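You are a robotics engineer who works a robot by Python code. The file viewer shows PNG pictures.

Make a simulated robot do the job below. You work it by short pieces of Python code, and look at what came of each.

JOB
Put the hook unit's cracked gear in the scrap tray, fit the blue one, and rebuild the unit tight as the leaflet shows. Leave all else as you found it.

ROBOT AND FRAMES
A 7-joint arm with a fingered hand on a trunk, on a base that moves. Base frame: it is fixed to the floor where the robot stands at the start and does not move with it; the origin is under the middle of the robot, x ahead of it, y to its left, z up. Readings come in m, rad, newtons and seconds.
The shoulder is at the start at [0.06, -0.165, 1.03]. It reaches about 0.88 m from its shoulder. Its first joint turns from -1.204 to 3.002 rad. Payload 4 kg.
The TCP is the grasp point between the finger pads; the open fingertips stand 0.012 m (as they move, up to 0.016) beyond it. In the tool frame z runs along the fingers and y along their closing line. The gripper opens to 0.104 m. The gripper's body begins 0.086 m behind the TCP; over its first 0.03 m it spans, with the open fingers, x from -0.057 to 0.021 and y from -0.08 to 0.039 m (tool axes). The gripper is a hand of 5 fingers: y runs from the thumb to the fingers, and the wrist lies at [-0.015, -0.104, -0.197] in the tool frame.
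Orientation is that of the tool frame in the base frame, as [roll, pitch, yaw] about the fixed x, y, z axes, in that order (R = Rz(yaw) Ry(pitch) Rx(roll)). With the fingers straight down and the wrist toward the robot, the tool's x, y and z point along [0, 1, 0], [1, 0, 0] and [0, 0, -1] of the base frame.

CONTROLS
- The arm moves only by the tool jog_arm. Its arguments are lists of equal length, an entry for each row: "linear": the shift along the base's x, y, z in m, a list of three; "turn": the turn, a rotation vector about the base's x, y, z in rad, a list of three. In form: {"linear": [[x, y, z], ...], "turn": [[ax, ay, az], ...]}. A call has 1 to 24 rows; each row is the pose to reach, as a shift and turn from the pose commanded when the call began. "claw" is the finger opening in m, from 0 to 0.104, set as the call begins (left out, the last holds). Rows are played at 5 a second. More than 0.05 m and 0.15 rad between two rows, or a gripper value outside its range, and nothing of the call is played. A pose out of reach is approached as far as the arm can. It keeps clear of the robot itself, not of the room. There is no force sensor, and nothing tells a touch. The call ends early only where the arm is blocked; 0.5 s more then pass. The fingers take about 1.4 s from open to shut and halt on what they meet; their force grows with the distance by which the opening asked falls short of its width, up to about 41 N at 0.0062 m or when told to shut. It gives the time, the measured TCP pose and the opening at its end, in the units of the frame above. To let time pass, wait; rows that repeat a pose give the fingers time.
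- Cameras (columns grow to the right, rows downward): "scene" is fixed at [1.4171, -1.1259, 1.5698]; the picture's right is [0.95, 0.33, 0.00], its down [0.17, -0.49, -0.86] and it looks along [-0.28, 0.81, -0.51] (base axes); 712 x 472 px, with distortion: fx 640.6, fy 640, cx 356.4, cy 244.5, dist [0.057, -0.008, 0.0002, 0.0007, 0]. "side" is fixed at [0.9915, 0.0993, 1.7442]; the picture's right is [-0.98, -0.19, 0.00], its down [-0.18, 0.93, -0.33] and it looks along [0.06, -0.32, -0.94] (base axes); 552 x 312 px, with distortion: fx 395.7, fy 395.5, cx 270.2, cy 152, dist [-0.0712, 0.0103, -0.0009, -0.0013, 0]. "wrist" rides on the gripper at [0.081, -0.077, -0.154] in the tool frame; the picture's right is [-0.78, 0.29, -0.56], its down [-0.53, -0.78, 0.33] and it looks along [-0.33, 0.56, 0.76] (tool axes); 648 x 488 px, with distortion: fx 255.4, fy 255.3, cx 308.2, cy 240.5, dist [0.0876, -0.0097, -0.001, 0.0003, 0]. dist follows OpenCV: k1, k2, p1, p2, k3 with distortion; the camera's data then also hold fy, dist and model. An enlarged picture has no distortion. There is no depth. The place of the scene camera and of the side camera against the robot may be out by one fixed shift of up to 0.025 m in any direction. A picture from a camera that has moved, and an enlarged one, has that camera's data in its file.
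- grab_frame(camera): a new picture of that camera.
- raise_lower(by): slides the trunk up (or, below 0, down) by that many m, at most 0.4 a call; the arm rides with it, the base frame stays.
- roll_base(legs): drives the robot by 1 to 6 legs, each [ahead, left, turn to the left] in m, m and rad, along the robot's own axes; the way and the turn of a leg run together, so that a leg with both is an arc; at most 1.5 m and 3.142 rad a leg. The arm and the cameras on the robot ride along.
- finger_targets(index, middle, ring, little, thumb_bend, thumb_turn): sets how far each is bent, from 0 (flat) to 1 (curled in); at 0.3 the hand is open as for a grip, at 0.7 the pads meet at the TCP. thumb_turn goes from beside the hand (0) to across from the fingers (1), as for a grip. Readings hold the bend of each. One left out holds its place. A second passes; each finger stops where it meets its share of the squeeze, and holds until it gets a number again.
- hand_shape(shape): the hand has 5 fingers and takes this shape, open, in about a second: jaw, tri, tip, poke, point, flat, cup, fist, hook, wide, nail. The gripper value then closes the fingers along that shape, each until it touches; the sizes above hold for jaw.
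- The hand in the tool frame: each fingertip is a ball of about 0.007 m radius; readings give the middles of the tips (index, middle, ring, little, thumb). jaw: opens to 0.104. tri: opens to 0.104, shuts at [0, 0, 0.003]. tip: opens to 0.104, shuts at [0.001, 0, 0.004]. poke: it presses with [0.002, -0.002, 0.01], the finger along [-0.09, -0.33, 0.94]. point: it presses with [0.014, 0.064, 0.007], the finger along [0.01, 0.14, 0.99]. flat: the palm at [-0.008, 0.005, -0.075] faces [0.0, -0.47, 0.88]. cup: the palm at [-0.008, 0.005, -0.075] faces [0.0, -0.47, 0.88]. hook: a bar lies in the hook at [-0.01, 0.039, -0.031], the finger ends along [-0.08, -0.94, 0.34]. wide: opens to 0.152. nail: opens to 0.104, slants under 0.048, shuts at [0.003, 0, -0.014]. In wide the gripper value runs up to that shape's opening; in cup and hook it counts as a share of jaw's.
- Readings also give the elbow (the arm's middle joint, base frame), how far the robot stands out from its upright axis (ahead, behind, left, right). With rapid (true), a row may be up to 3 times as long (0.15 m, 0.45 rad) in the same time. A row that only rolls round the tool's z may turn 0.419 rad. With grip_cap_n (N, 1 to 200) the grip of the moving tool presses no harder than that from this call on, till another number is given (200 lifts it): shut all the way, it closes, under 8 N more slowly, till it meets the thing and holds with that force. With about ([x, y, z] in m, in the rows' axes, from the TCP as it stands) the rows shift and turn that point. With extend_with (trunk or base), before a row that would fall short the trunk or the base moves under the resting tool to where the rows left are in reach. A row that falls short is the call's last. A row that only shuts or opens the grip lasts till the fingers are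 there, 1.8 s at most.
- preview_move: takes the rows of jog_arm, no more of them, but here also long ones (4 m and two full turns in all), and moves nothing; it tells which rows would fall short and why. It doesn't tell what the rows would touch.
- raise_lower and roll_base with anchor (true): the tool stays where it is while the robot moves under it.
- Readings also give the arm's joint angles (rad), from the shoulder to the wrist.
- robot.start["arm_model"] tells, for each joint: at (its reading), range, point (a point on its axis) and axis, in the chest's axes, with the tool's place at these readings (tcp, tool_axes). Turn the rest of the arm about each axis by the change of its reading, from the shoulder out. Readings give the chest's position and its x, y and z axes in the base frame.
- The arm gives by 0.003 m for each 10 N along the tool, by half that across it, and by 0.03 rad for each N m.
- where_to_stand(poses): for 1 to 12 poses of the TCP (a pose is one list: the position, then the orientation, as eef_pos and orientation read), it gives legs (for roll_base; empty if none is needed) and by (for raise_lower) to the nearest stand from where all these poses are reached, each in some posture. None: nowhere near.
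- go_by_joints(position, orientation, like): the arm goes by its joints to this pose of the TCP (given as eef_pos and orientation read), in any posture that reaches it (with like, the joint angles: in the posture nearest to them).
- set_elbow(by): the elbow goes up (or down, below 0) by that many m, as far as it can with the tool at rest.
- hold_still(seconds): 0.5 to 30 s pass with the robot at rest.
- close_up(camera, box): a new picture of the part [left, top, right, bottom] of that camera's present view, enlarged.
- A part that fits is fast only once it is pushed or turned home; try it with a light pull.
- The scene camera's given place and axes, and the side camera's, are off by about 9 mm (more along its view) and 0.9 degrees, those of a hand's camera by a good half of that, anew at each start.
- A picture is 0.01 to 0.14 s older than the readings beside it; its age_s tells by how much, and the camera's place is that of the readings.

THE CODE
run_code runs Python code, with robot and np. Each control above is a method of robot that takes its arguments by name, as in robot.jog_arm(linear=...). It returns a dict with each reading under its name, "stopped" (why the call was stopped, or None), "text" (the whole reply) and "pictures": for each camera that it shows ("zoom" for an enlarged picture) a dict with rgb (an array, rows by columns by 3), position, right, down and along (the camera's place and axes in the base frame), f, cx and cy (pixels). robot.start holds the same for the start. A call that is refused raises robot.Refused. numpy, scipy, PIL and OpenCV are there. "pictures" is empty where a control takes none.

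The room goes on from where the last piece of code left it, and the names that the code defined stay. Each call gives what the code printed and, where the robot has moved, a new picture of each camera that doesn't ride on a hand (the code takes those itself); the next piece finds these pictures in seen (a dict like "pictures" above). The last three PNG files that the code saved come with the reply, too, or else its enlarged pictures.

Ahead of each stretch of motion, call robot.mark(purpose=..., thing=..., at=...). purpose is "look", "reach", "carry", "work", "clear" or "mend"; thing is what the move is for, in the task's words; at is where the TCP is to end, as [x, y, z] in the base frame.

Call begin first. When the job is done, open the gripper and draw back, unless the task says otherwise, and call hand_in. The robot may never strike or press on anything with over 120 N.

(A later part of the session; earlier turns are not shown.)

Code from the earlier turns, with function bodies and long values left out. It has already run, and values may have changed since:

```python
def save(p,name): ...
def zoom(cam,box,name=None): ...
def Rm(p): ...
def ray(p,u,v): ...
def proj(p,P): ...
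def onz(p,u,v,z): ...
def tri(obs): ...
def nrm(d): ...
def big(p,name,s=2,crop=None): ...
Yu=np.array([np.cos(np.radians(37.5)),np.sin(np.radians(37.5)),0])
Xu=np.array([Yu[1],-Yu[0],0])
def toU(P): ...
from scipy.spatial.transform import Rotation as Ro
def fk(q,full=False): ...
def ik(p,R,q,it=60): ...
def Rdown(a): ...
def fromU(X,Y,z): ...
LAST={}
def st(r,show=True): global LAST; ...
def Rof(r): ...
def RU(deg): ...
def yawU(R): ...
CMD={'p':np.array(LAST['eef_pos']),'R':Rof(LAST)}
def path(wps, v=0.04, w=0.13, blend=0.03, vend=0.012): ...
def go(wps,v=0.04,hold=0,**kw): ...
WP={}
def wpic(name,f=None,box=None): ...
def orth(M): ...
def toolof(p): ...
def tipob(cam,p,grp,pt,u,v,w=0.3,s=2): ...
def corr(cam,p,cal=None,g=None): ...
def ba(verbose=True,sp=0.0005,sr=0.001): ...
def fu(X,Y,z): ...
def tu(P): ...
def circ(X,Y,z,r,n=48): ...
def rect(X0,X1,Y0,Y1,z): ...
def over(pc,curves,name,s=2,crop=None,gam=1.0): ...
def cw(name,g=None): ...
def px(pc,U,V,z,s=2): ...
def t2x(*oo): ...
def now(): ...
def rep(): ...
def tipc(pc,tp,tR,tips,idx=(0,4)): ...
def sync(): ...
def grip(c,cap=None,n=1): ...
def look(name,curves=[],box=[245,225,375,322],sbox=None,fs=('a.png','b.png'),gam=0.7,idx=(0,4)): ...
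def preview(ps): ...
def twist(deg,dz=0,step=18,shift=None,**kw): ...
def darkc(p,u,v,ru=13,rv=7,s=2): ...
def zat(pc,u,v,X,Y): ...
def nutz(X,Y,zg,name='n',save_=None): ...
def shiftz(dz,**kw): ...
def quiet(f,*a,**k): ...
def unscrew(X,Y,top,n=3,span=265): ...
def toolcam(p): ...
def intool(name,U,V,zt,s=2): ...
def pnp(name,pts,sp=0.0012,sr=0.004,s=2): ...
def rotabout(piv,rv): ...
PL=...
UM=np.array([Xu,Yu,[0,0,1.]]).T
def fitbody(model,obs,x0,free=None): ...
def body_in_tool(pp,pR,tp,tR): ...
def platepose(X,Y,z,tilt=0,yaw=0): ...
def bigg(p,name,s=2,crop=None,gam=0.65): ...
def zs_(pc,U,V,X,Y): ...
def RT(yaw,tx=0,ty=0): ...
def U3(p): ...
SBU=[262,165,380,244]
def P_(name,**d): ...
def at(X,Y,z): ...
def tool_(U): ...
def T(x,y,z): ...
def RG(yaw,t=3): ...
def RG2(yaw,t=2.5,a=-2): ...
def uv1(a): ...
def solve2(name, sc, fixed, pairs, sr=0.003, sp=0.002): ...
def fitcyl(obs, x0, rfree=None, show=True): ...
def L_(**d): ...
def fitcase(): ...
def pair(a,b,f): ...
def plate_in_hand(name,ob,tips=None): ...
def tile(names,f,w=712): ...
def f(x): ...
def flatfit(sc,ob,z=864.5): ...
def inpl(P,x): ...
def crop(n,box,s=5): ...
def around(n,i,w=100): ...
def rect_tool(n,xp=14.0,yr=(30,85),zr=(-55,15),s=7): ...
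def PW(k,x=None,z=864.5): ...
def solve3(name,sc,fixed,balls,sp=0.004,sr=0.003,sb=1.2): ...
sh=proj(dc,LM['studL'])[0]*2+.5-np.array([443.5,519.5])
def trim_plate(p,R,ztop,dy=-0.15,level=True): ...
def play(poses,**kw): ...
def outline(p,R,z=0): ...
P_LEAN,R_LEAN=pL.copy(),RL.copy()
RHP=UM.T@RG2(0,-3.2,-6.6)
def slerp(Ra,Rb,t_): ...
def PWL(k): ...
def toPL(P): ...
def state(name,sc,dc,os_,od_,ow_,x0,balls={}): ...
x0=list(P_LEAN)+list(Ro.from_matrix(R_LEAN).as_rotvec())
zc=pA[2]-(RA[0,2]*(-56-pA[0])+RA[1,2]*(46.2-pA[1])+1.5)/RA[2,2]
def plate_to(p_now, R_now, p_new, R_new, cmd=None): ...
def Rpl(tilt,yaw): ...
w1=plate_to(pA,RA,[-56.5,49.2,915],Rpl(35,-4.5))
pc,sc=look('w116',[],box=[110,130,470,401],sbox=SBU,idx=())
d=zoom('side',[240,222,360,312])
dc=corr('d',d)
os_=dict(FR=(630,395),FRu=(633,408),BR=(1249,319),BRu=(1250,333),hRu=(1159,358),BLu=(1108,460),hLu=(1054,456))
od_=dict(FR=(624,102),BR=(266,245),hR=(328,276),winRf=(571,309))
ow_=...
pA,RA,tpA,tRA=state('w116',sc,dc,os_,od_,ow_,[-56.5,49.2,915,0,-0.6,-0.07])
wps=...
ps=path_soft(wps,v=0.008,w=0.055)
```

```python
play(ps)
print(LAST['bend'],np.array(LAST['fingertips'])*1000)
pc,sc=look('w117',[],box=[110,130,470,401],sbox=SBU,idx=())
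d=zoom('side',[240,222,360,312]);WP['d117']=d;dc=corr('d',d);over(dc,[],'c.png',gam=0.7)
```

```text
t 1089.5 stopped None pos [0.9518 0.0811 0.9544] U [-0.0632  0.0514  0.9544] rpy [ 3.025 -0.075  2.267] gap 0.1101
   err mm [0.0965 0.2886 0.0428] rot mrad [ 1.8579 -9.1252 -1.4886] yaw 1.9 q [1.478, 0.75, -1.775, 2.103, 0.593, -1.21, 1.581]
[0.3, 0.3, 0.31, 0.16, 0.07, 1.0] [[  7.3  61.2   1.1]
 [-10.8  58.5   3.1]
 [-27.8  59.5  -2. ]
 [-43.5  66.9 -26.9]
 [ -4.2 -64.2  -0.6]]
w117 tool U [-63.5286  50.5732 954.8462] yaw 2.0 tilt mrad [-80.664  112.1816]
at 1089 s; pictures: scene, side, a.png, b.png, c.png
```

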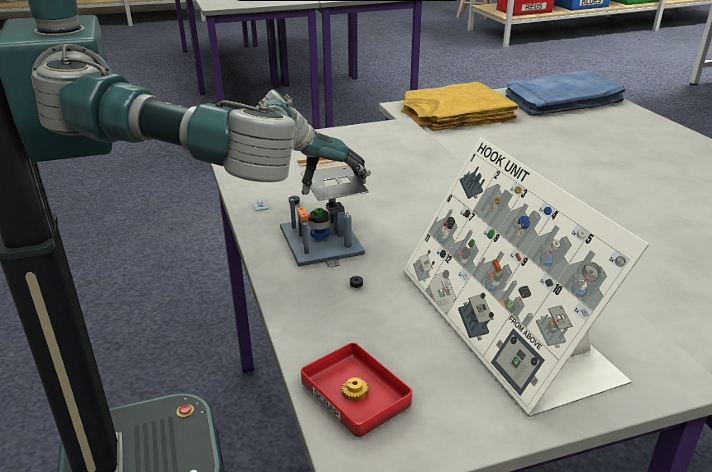

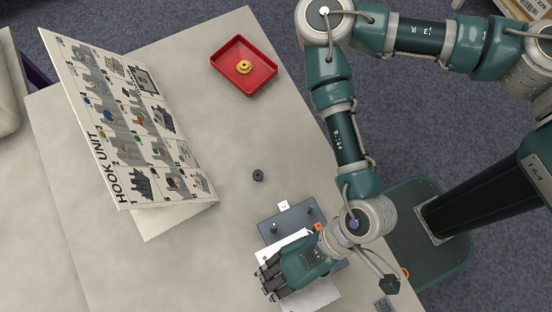

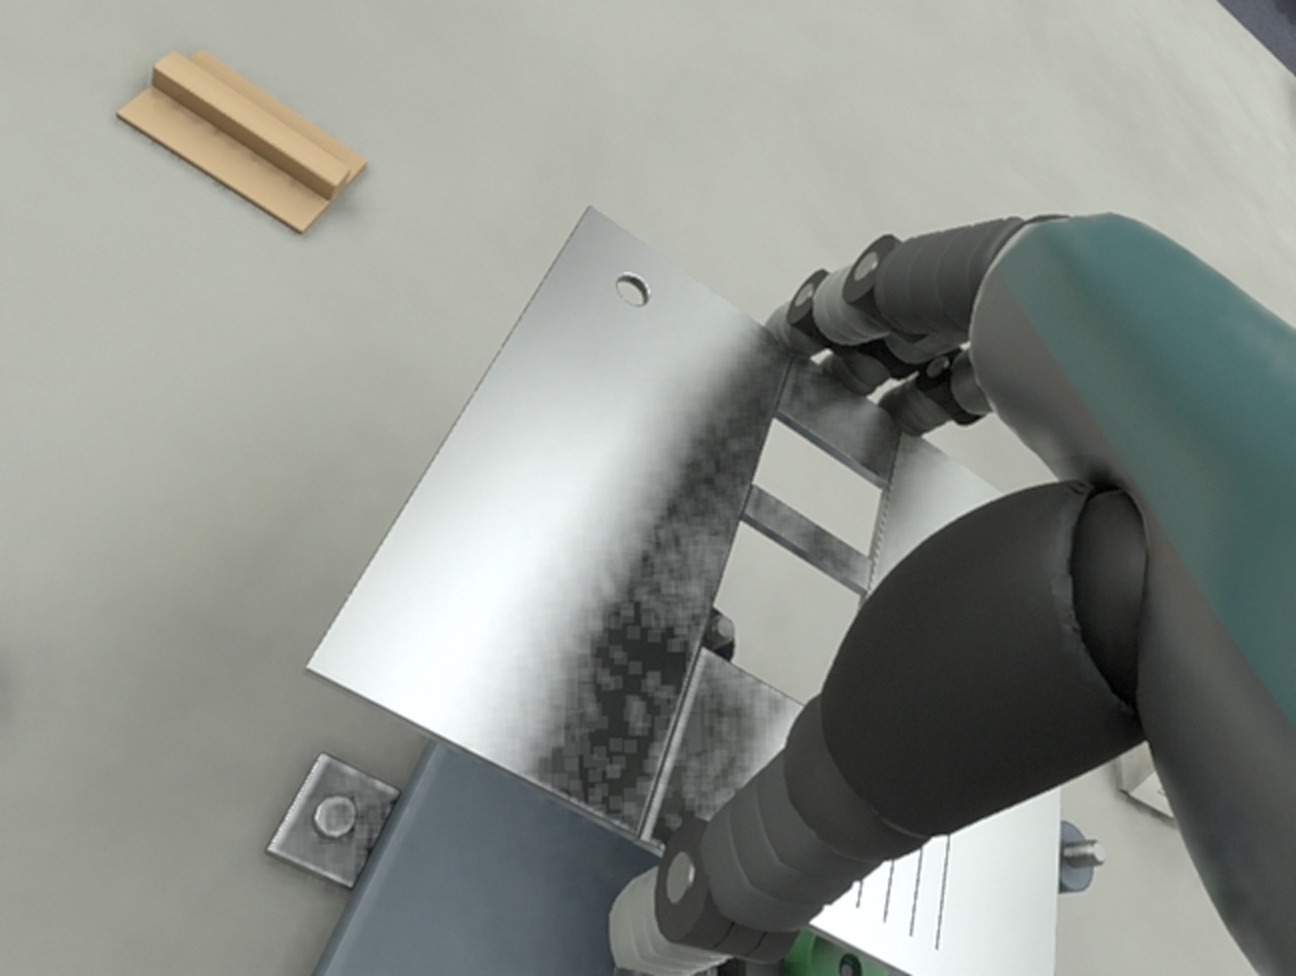

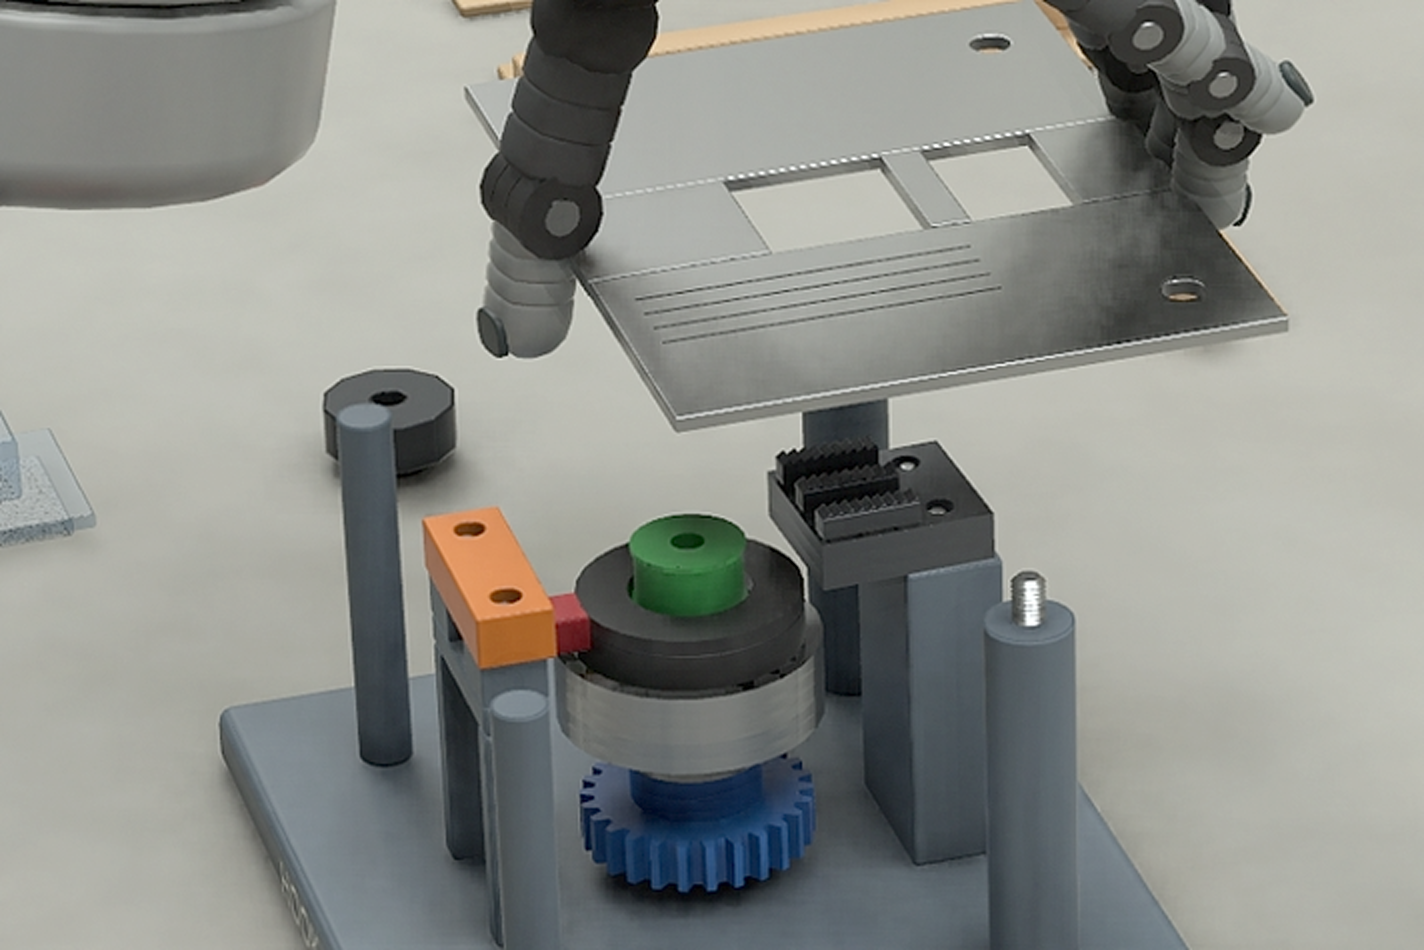

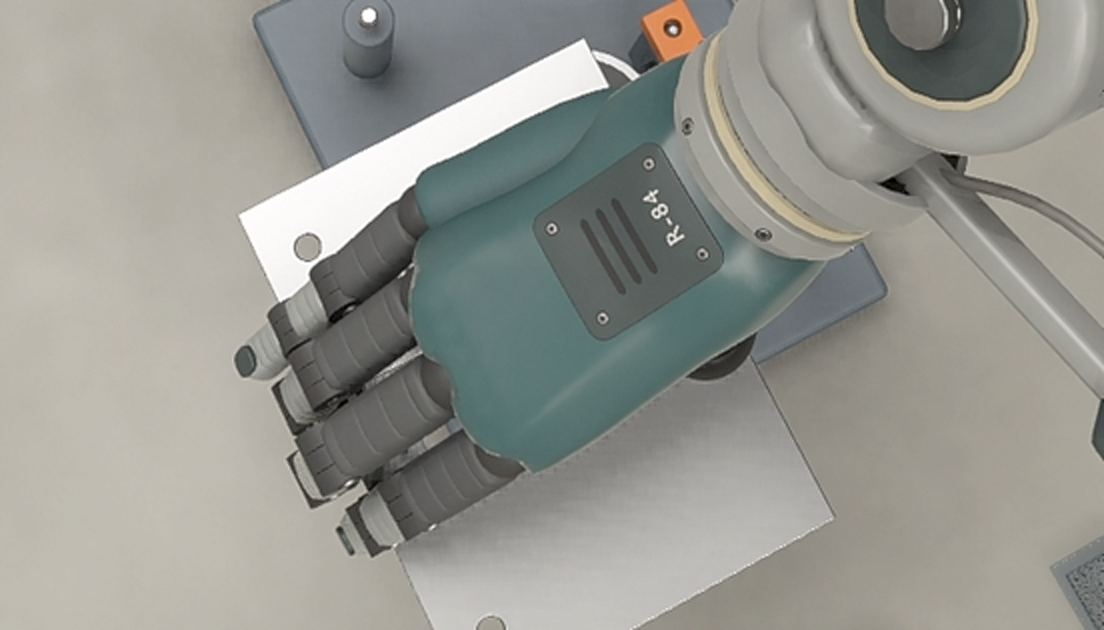

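```python
os_=dict(FL=(465,87),FR=(676,419),BR=(1288,317),hL=(990,43),hR=(1183,290),sRf=(589,282),winLf=(722,182),slotLb=(1028,132),slotRb=(1083,201))
od_=dict(FR=(586,39),BR=(239,216),hR=(307,247),FL=(834,517))
ow_=dict(FL=(306,667),BL=(589,206),hL=(633,289),sLf=(639,837),winLf=(701,647),slotLb=(776,408),slotRb=(888,484),slotRf=(870,562))
pA,RA,tpA,tRA=state('w117',sc,dc,os_,od_,ow_,[-54,47,962,0,0,0])
I3=np.eye(3)
wps=[plate_to(pA,RA,p_,I3) for p_ in ([-30,25,963],[-5,2,962],[-0.6,-0.2,958],[0,-0.1,949.5])]
for w in wps: print(tu(w[0]))
ps=path_soft(wps,v=0.009,w=0.055);print(len(ps))
assert len(ps)<20
robot.mark(purpose='carry',thing='top plate',at=[float(a) for a in wps[-1][0]-[0,0,0.014]])
play(ps)
print(LAST['bend'],np.array(LAST['fingertips'])*1000)
pc,sc=look('w118',[],box=[110,130,470,401],sbox=SBU,idx=())
d=zoom('side',[262,232,354,284]);WP['d118']=d;dc=corr('d',d);over(dc,[],'c.png',gam=0.7)
```

```text
body pos [-53.586   46.0014 962.6268] rot deg [ 0.4694 -0.3642  0.2833] rms 0.46 max 1.0
  FLu [-126.1   -5.8  958.7]  BLu [-126.7  105.5  959.7]  FRu [ 19.5  -5.1 959.7]  BRu [ 18.9 106.2 960.6]
w117 tool [-62.6385  51.745  955.2653] vs cmd [0.3475 0.5761 0.9081] yaw 2.01 tilt [-77.7 111.7] res [-0.2  0.9 -0.   0.1 -0.3  1.  -0.4 -0.  -0.4 -3.2 -0.5  0.4  0.1  0.4  2.1  0.6]
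 tip 0 [-18.2  66.4  -1.3]
 tip 1 [-0.3 64.6 -5. ]
 tip 2 [17.1 65.7 -1.2]
 tip 4 [ -3.  -58.  -13.9]
 rel rot [-0.48  1.37  2.2 ] tcp [-9.1  5.7 -7.4]
[-39.4197  30.1513 954.742 ]
[-14.4197   7.1513 953.742 ]
[-10.0197   4.9513 949.742 ]
[ -9.4197   5.0513 941.242 ]
11
t 1092.1 stopped None pos [0.947  0.0105 0.9407] U [-0.0101  0.0046  0.9407] rpy [ 3.037 -0.081  2.267] gap 0.1101
   err mm [-0.7251  0.2603 -0.542 ] rot mrad [-1.2654 -6.4659  4.3993] yaw 1.9 q [1.435, 0.956, -1.813, 2.264, 0.504, -1.169, 1.578]
[0.3, 0.3, 0.31, 0.16, 0.07, 1.0] [[  7.3  61.2   1.1]
 [-10.8  58.5   3.1]
 [-27.8  59.5  -2. ]
 [-43.5  66.9 -26.9]
 [ -4.2 -64.2  -0.6]]
w118 tool U [-11.2785   4.292  941.5879] yaw 1.99 tilt mrad [-85.1767 102.3091]
at 1092 s; pictures: scene, side, a.png, b.png, c.png
```

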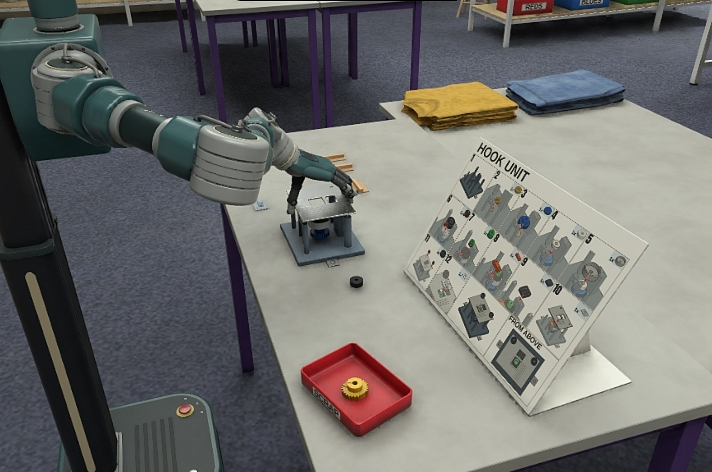

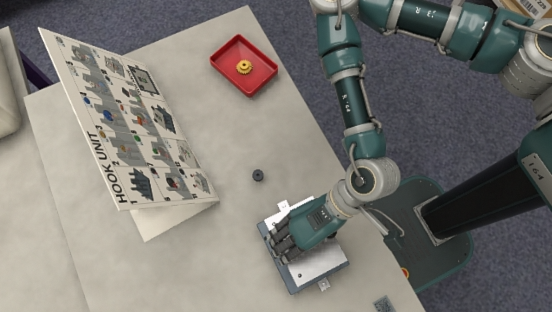

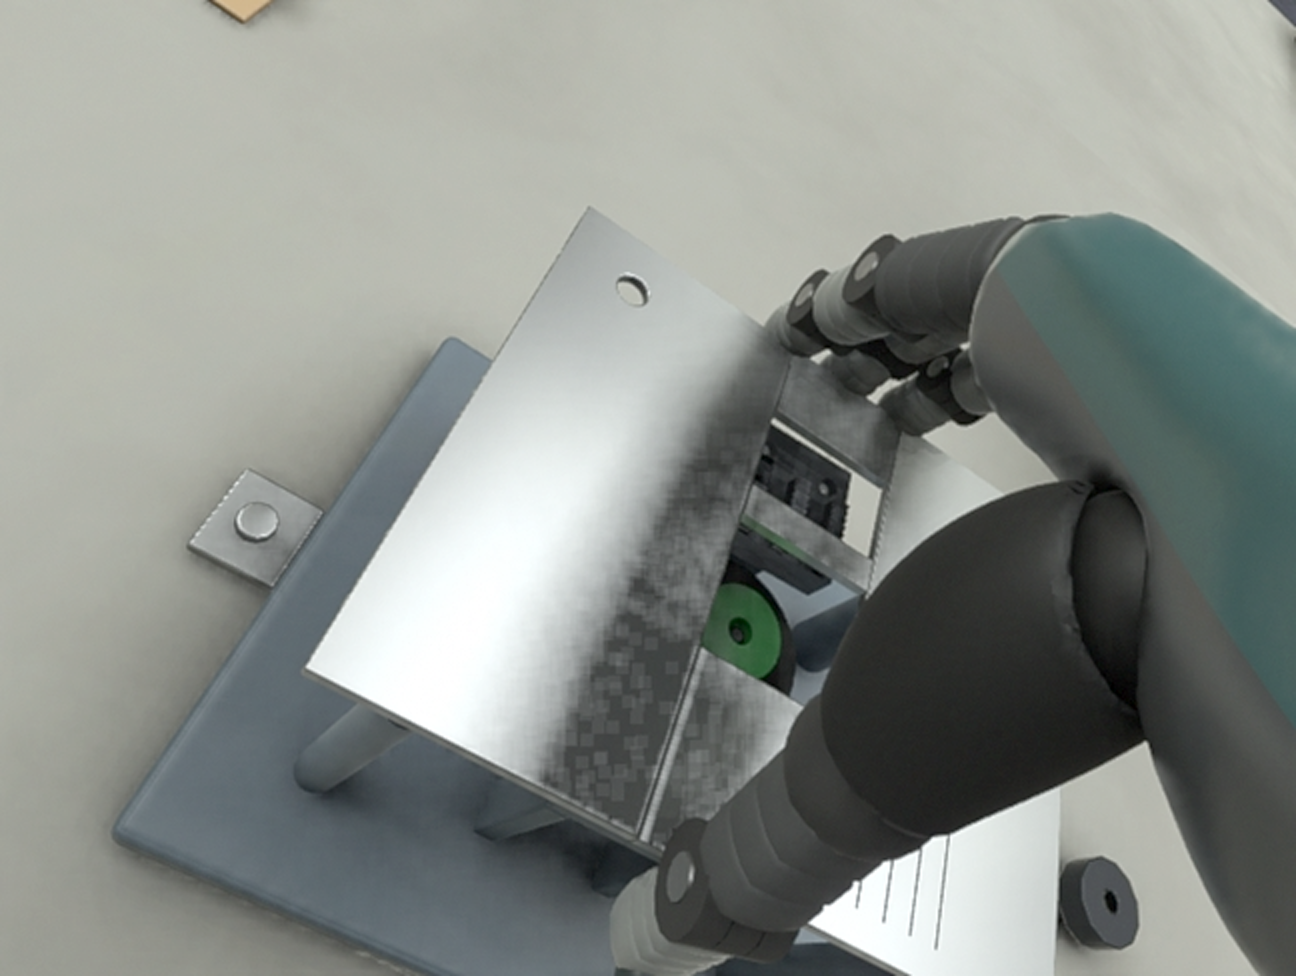

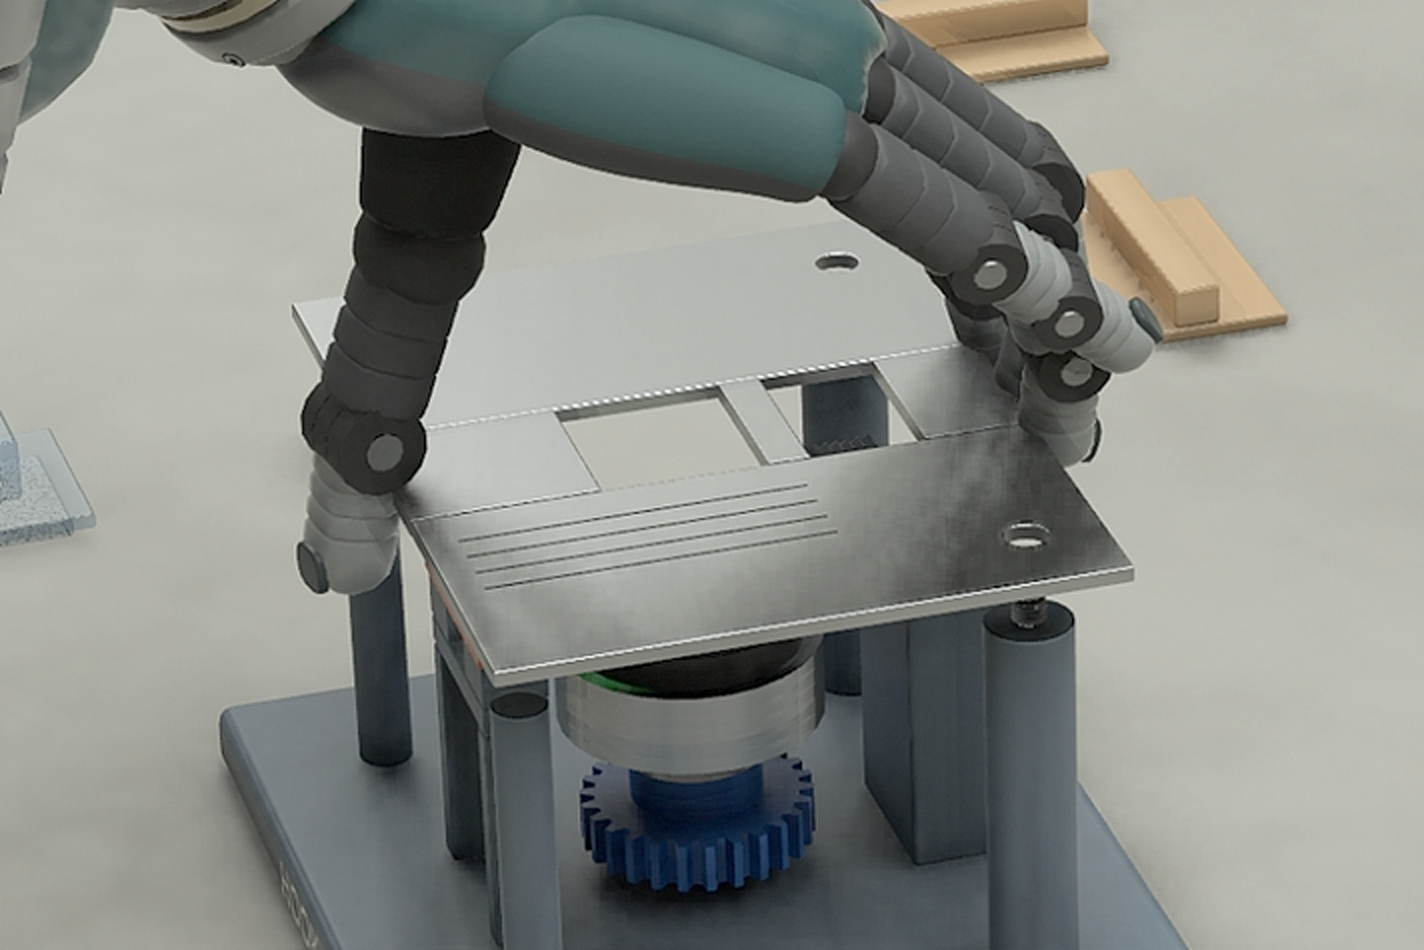

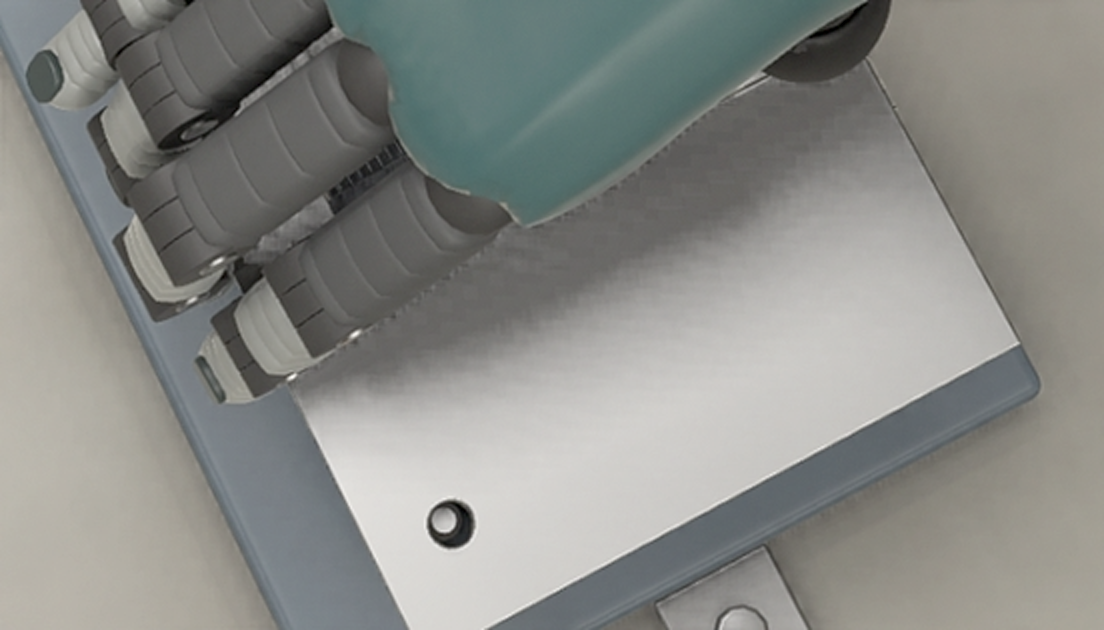

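```python
os_=dict(FL=(291,304),FR=(495,674),BR=(1134,567),hL=(836.5,261),hR=(1025.5,534.5),sRf=(408,521),winLf=(554,411),slotLb=(873,361),slotRb=(925,438))
od_={k:tuple(np.array(v)+sh) for k,v in dict(hL=(451.5,523),FL=(1019,344)).items()}
pA,RA=fitbody(PL,[(sc,os_),(dc,od_)],[0,0,949,0,0,0])
for k in ('hL','hR','FL','FR'): print(k,RA@np.array(PL[k])+pA)
print('hL tri',t2x((sc,*os_['hL']),(dc,*od_['hL'])))
print('hR by scene ray',px(sc,*os_['hR'],(RA@np.array(PL['hR'])+pA)[2]))
```

```text
body pos [ -0.9528  -0.1556 948.8596] rot deg [ 0.0182 -0.0498  0.2111] rms 0.55 max 1.4
hL [-57.1226  45.8378 948.8254]
hR [ 54.8766  46.2504 948.9229]
FL [-73.5625 -51.9235 948.78  ]
FR [ 72.0365 -51.3871 948.9067]
hL tri (array([-57.08  ,  45.881 , 949.0805]), array([0.03, 0.03]))
hR by scene ray [ 54.6878  46.3726 948.9229]
at 1092 s; pictures: none, as the robot has not moved
```

```python
w1=plate_to(pA+[-0.05,0.05,0],RA,[0,-0.05,945.4],I3)
print(tu(w1[0])-tu(CMD['p']));assert np.linalg.norm(w1[0]-CMD['p'])<0.006
play(path_soft([w1],v=0.002))
pc,sc=look('w119',[],box=[110,130,470,401],sbox=SBU,idx=())
d=zoom('side',[262,232,354,284]);WP['d119']=d;dc=corr('d',d);over(dc,[circ(-56,46.2,945.4,3.85)],'c.png',gam=0.7)
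over(sc,[circ(-56,46.2,945.4,3.85),circ(56,46.2,945.4,3.85)],'b.png',gam=0.7)
```

```text
[ 1.0207  0.0879 -3.4535]
t 1092.7 stopped None pos [0.9496 0.0106 0.9364] U [-0.0086  0.0068  0.9364] rpy [ 3.04  -0.082  2.258] gap 0.1101
   err mm [ 1.1838  1.1166 -1.3885] rot mrad [-2.9296 -4.2925 -0.6667] yaw 1.4 q [1.424, 0.955, -1.813, 2.255, 0.496, -1.168, 1.585]
w119 tool U [ -8.788    5.4491 937.2985] yaw 1.42 tilt mrad [-88.0454 101.7193]
at 1093 s; pictures: scene, side, a.png, c.png, b.png
```

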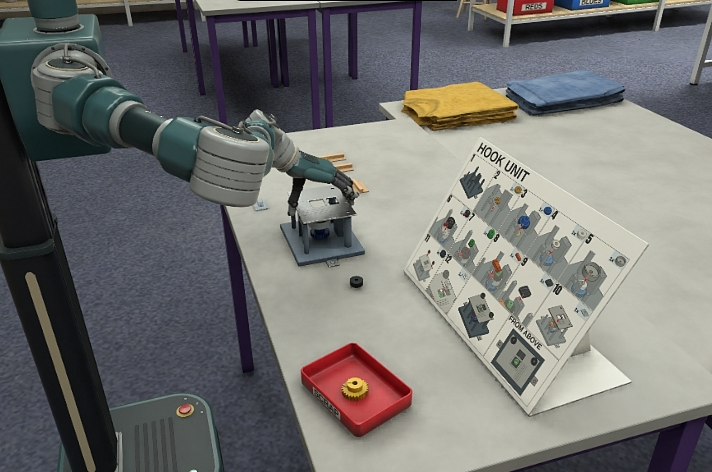

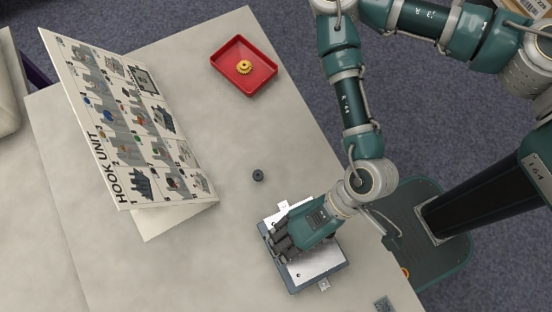

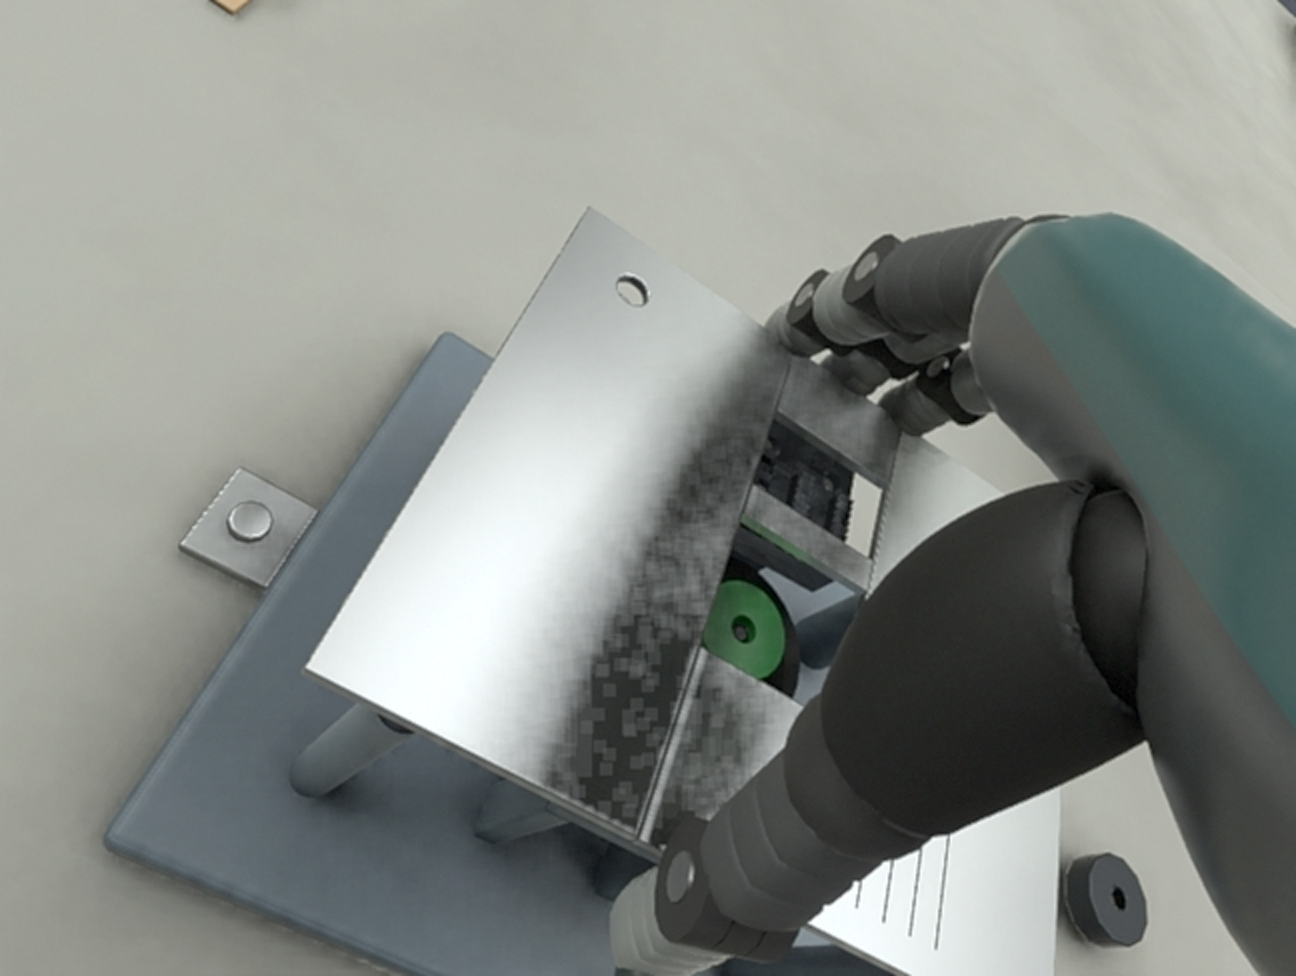

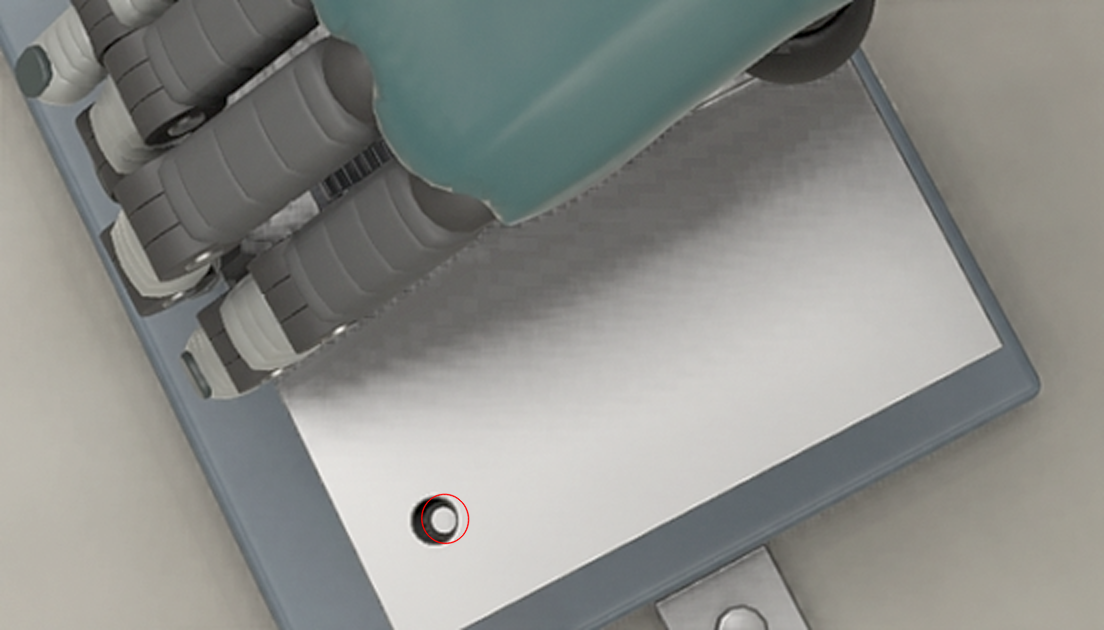

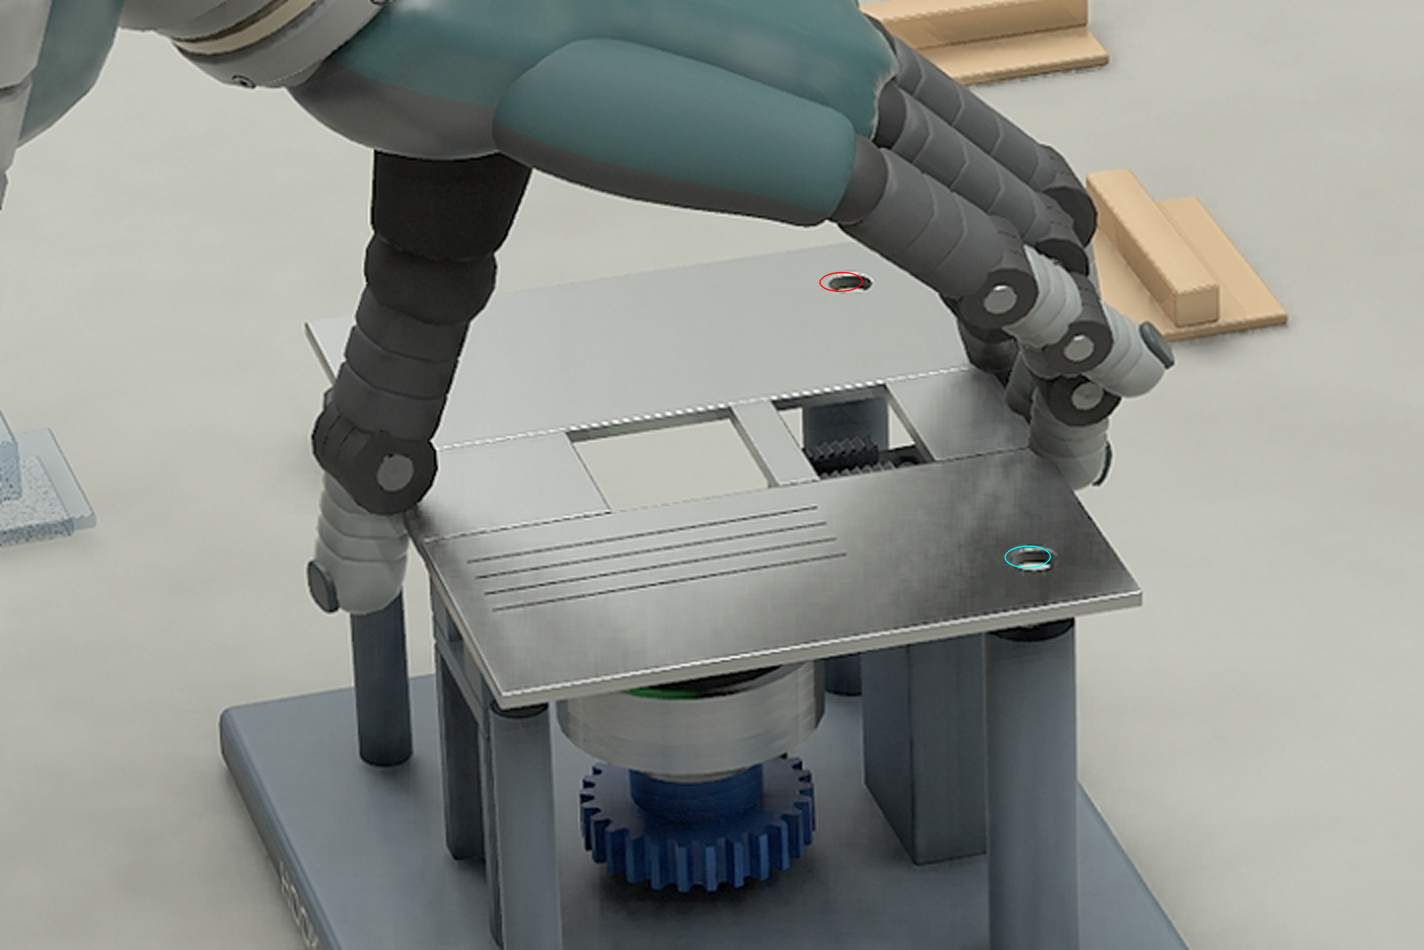

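```python
os_=dict(FL=(305,323),FR=(503,694),BR=(1142,592),hL=(849.5,283),hR=(1034.5,559),sRf=(426,541),winLf=(566,431),slotLb=(884,383),slotRb=(935,461))
od_={k:tuple(np.array(v)+sh) for k,v in dict(hL=(435.5,520),FL=(1003,347)).items()}
pA,RA=fitbody(PL,[(sc,os_),(dc,od_)],[0,0,945,0,0,0])
for k in ('hL','hR','FL','FR'): print(k,RA@np.array(PL[k])+pA)
print('hL tri',t2x((sc,*os_['hL']),(dc,*od_['hL'])))
print('hR by scene ray',px(sc,*os_['hR'],(RA@np.array(PL['hR'])+pA)[2]))
```

```text
body pos [  0.2048   1.443  944.9589] rot deg [-0.2449 -0.0405 -0.1431] rms 0.61 max 2.1
hL [-55.6795  47.7822 944.7216]
hR [ 56.3201  47.5026 944.8014]
FL [-72.7236 -49.8747 945.1271]
FR [ 72.8759 -50.2381 945.2308]
hL tri (array([-55.4904,  47.7256, 945.0659]), array([0., 0.]))
hR by scene ray [ 56.2645  47.4117 944.8014]
at 1093 s; pictures: none, as the robot has not moved
```

```python
w1=(CMD['p']+Xu*(-0.0003)+Yu*(-0.0012)+np.array([0,0,0.0002]),CMD['R'].copy())
play([w1,w1])
s_=zoom('scene',SBU);WP['w120s']=s_;sc=corr('s',s_)
d=zoom('side',[262,232,354,284]);WP['d120']=d;dc=corr('d',d);over(dc,[circ(-56,46.2,945.0,3.85)],'c.png',gam=0.7)
over(sc,[circ(-56,46.2,945.0,3.85),circ(56,46.2,945.0,3.85)],'b.png',gam=0.7)
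```

```text
t 1093.2 stopped None pos [0.9479 0.0107 0.936 ] U [-0.0097  0.0055  0.936 ] rpy [ 3.04  -0.082  2.258] gap 0.1101
   err mm [ 0.6185  1.7091 -1.9885] rot mrad [-2.9296 -4.2925 -0.6667] yaw 1.4 q [1.422, 0.956, -1.815, 2.26, 0.492, -1.169, 1.587]
at 1093 s; pictures: scene, side, c.png, b.png
```

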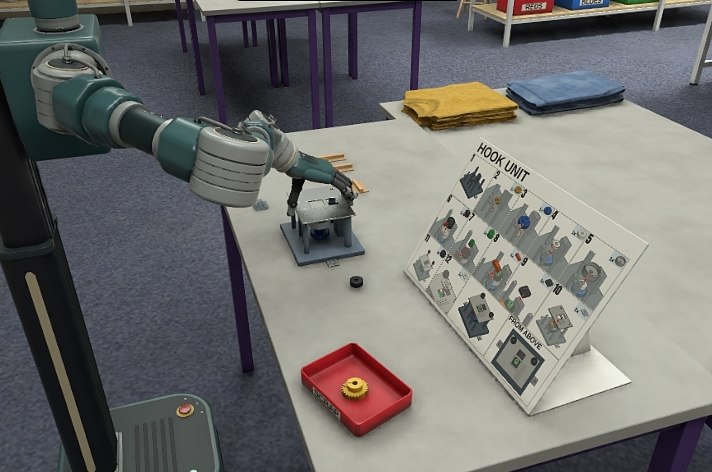

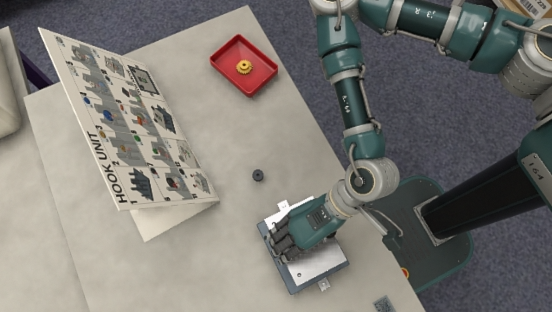

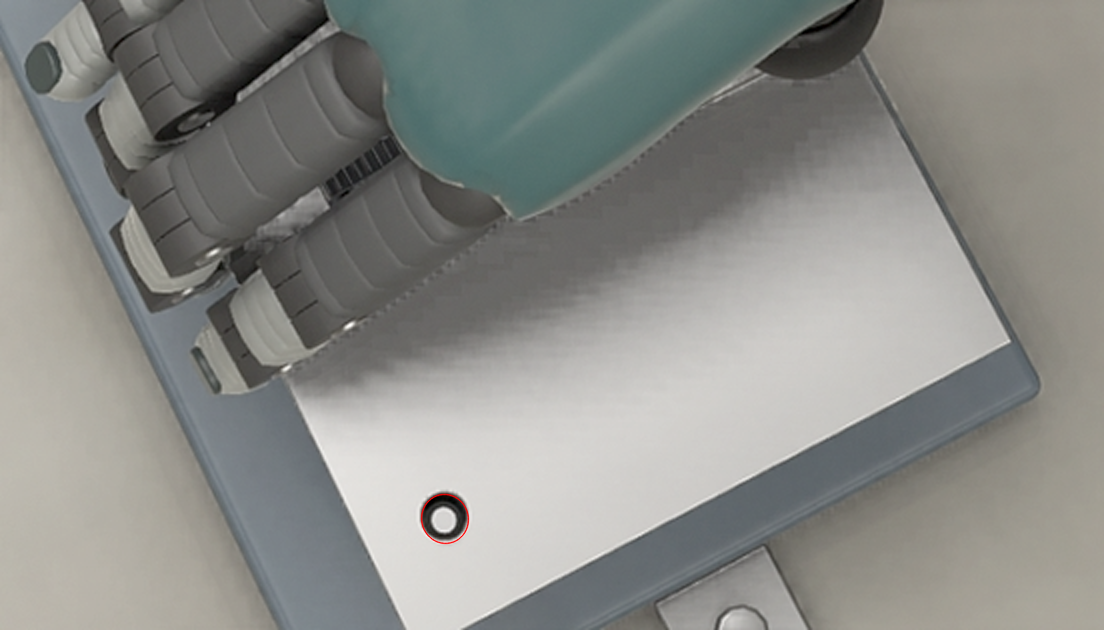

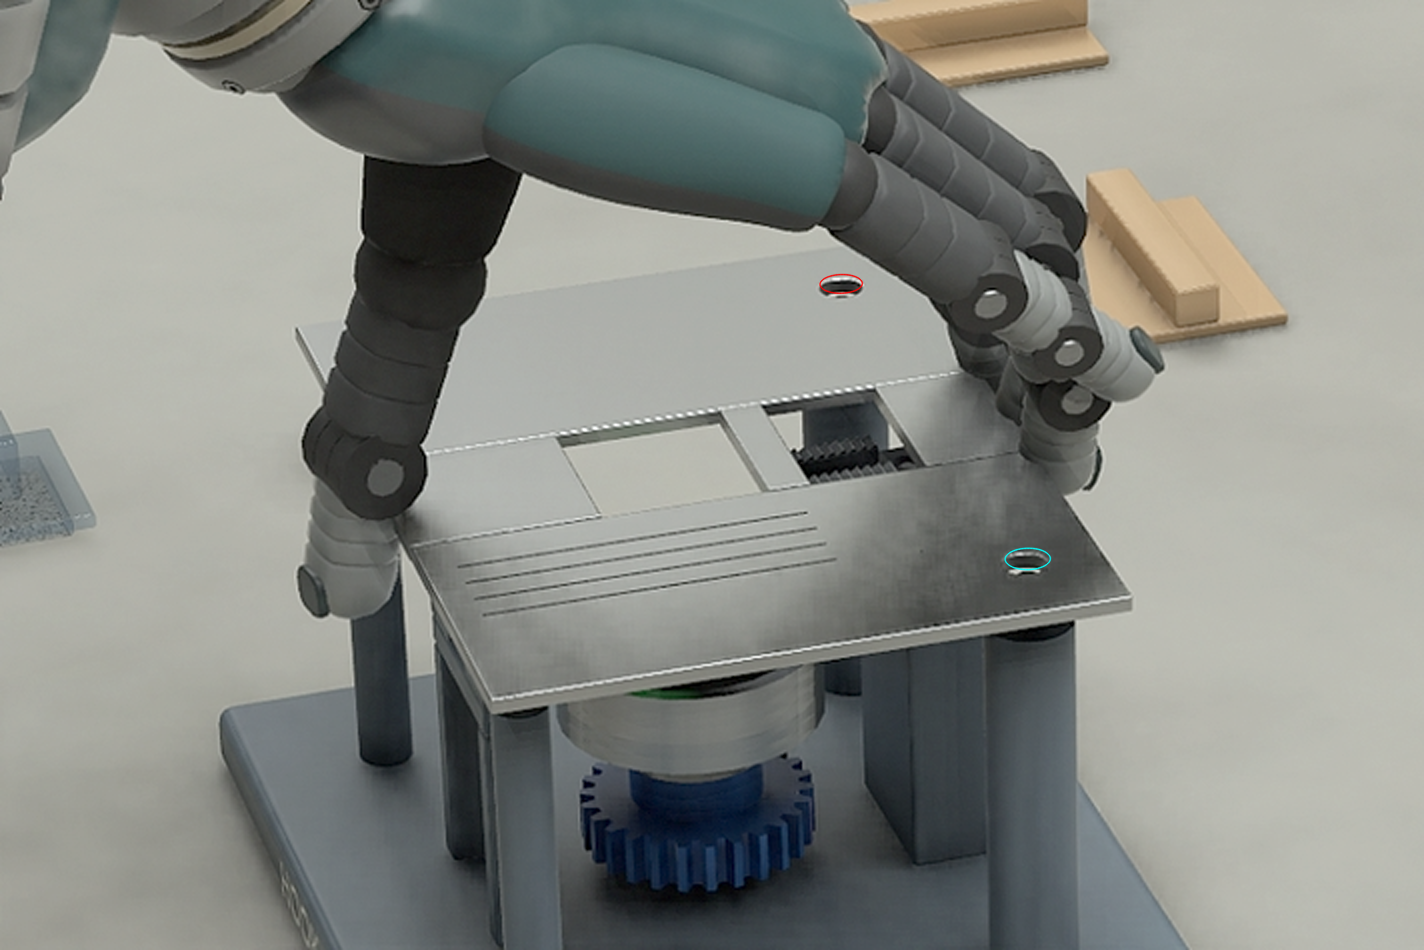

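```python
w1=(CMD['p']+np.array([0,0,-0.0088]),CMD['R'].copy())
ps=path_soft([w1],v=0.002);assert len(ps)<8
play(ps)
print(LAST['bend'],np.array(LAST['fingertips'])*1000)
pc,sc=look('w121',[],box=[110,130,470,401],sbox=SBU,idx=())
over(sc,outline(np.array([0,0,935.7]),I3),'b.png',gam=0.7)
d=zoom('side',[262,232,354,284]);WP['d121']=d;dc=corr('d',d);over(dc,[],'c.png',gam=0.7)
```

```text
t 1094.6 stopped None pos [0.9475 0.0114 0.9279] U [-0.0105  0.0056  0.9279] rpy [ 3.04  -0.083  2.258] gap 0.1101
   err mm [ 0.2185  2.4091 -1.2885] rot mrad [-2.1568 -3.6578 -0.6675] yaw 1.4 q [1.401, 0.951, -1.819, 2.25, 0.468, -1.162, 1.595]
[0.3, 0.3, 0.31, 0.16, 0.07, 1.0] [[  7.3  61.2   1.1]
 [-10.8  58.5   3.1]
 [-27.8  59.5  -2. ]
 [-43.5  66.9 -26.9]
 [ -4.2 -64.2  -0.6]]
w121 tool U [ -9.5759   3.3746 929.0776] yaw 1.52 tilt mrad [-87.1123 100.6138]
at 1095 s; pictures: scene, side, a.png, b.png, c.png
```

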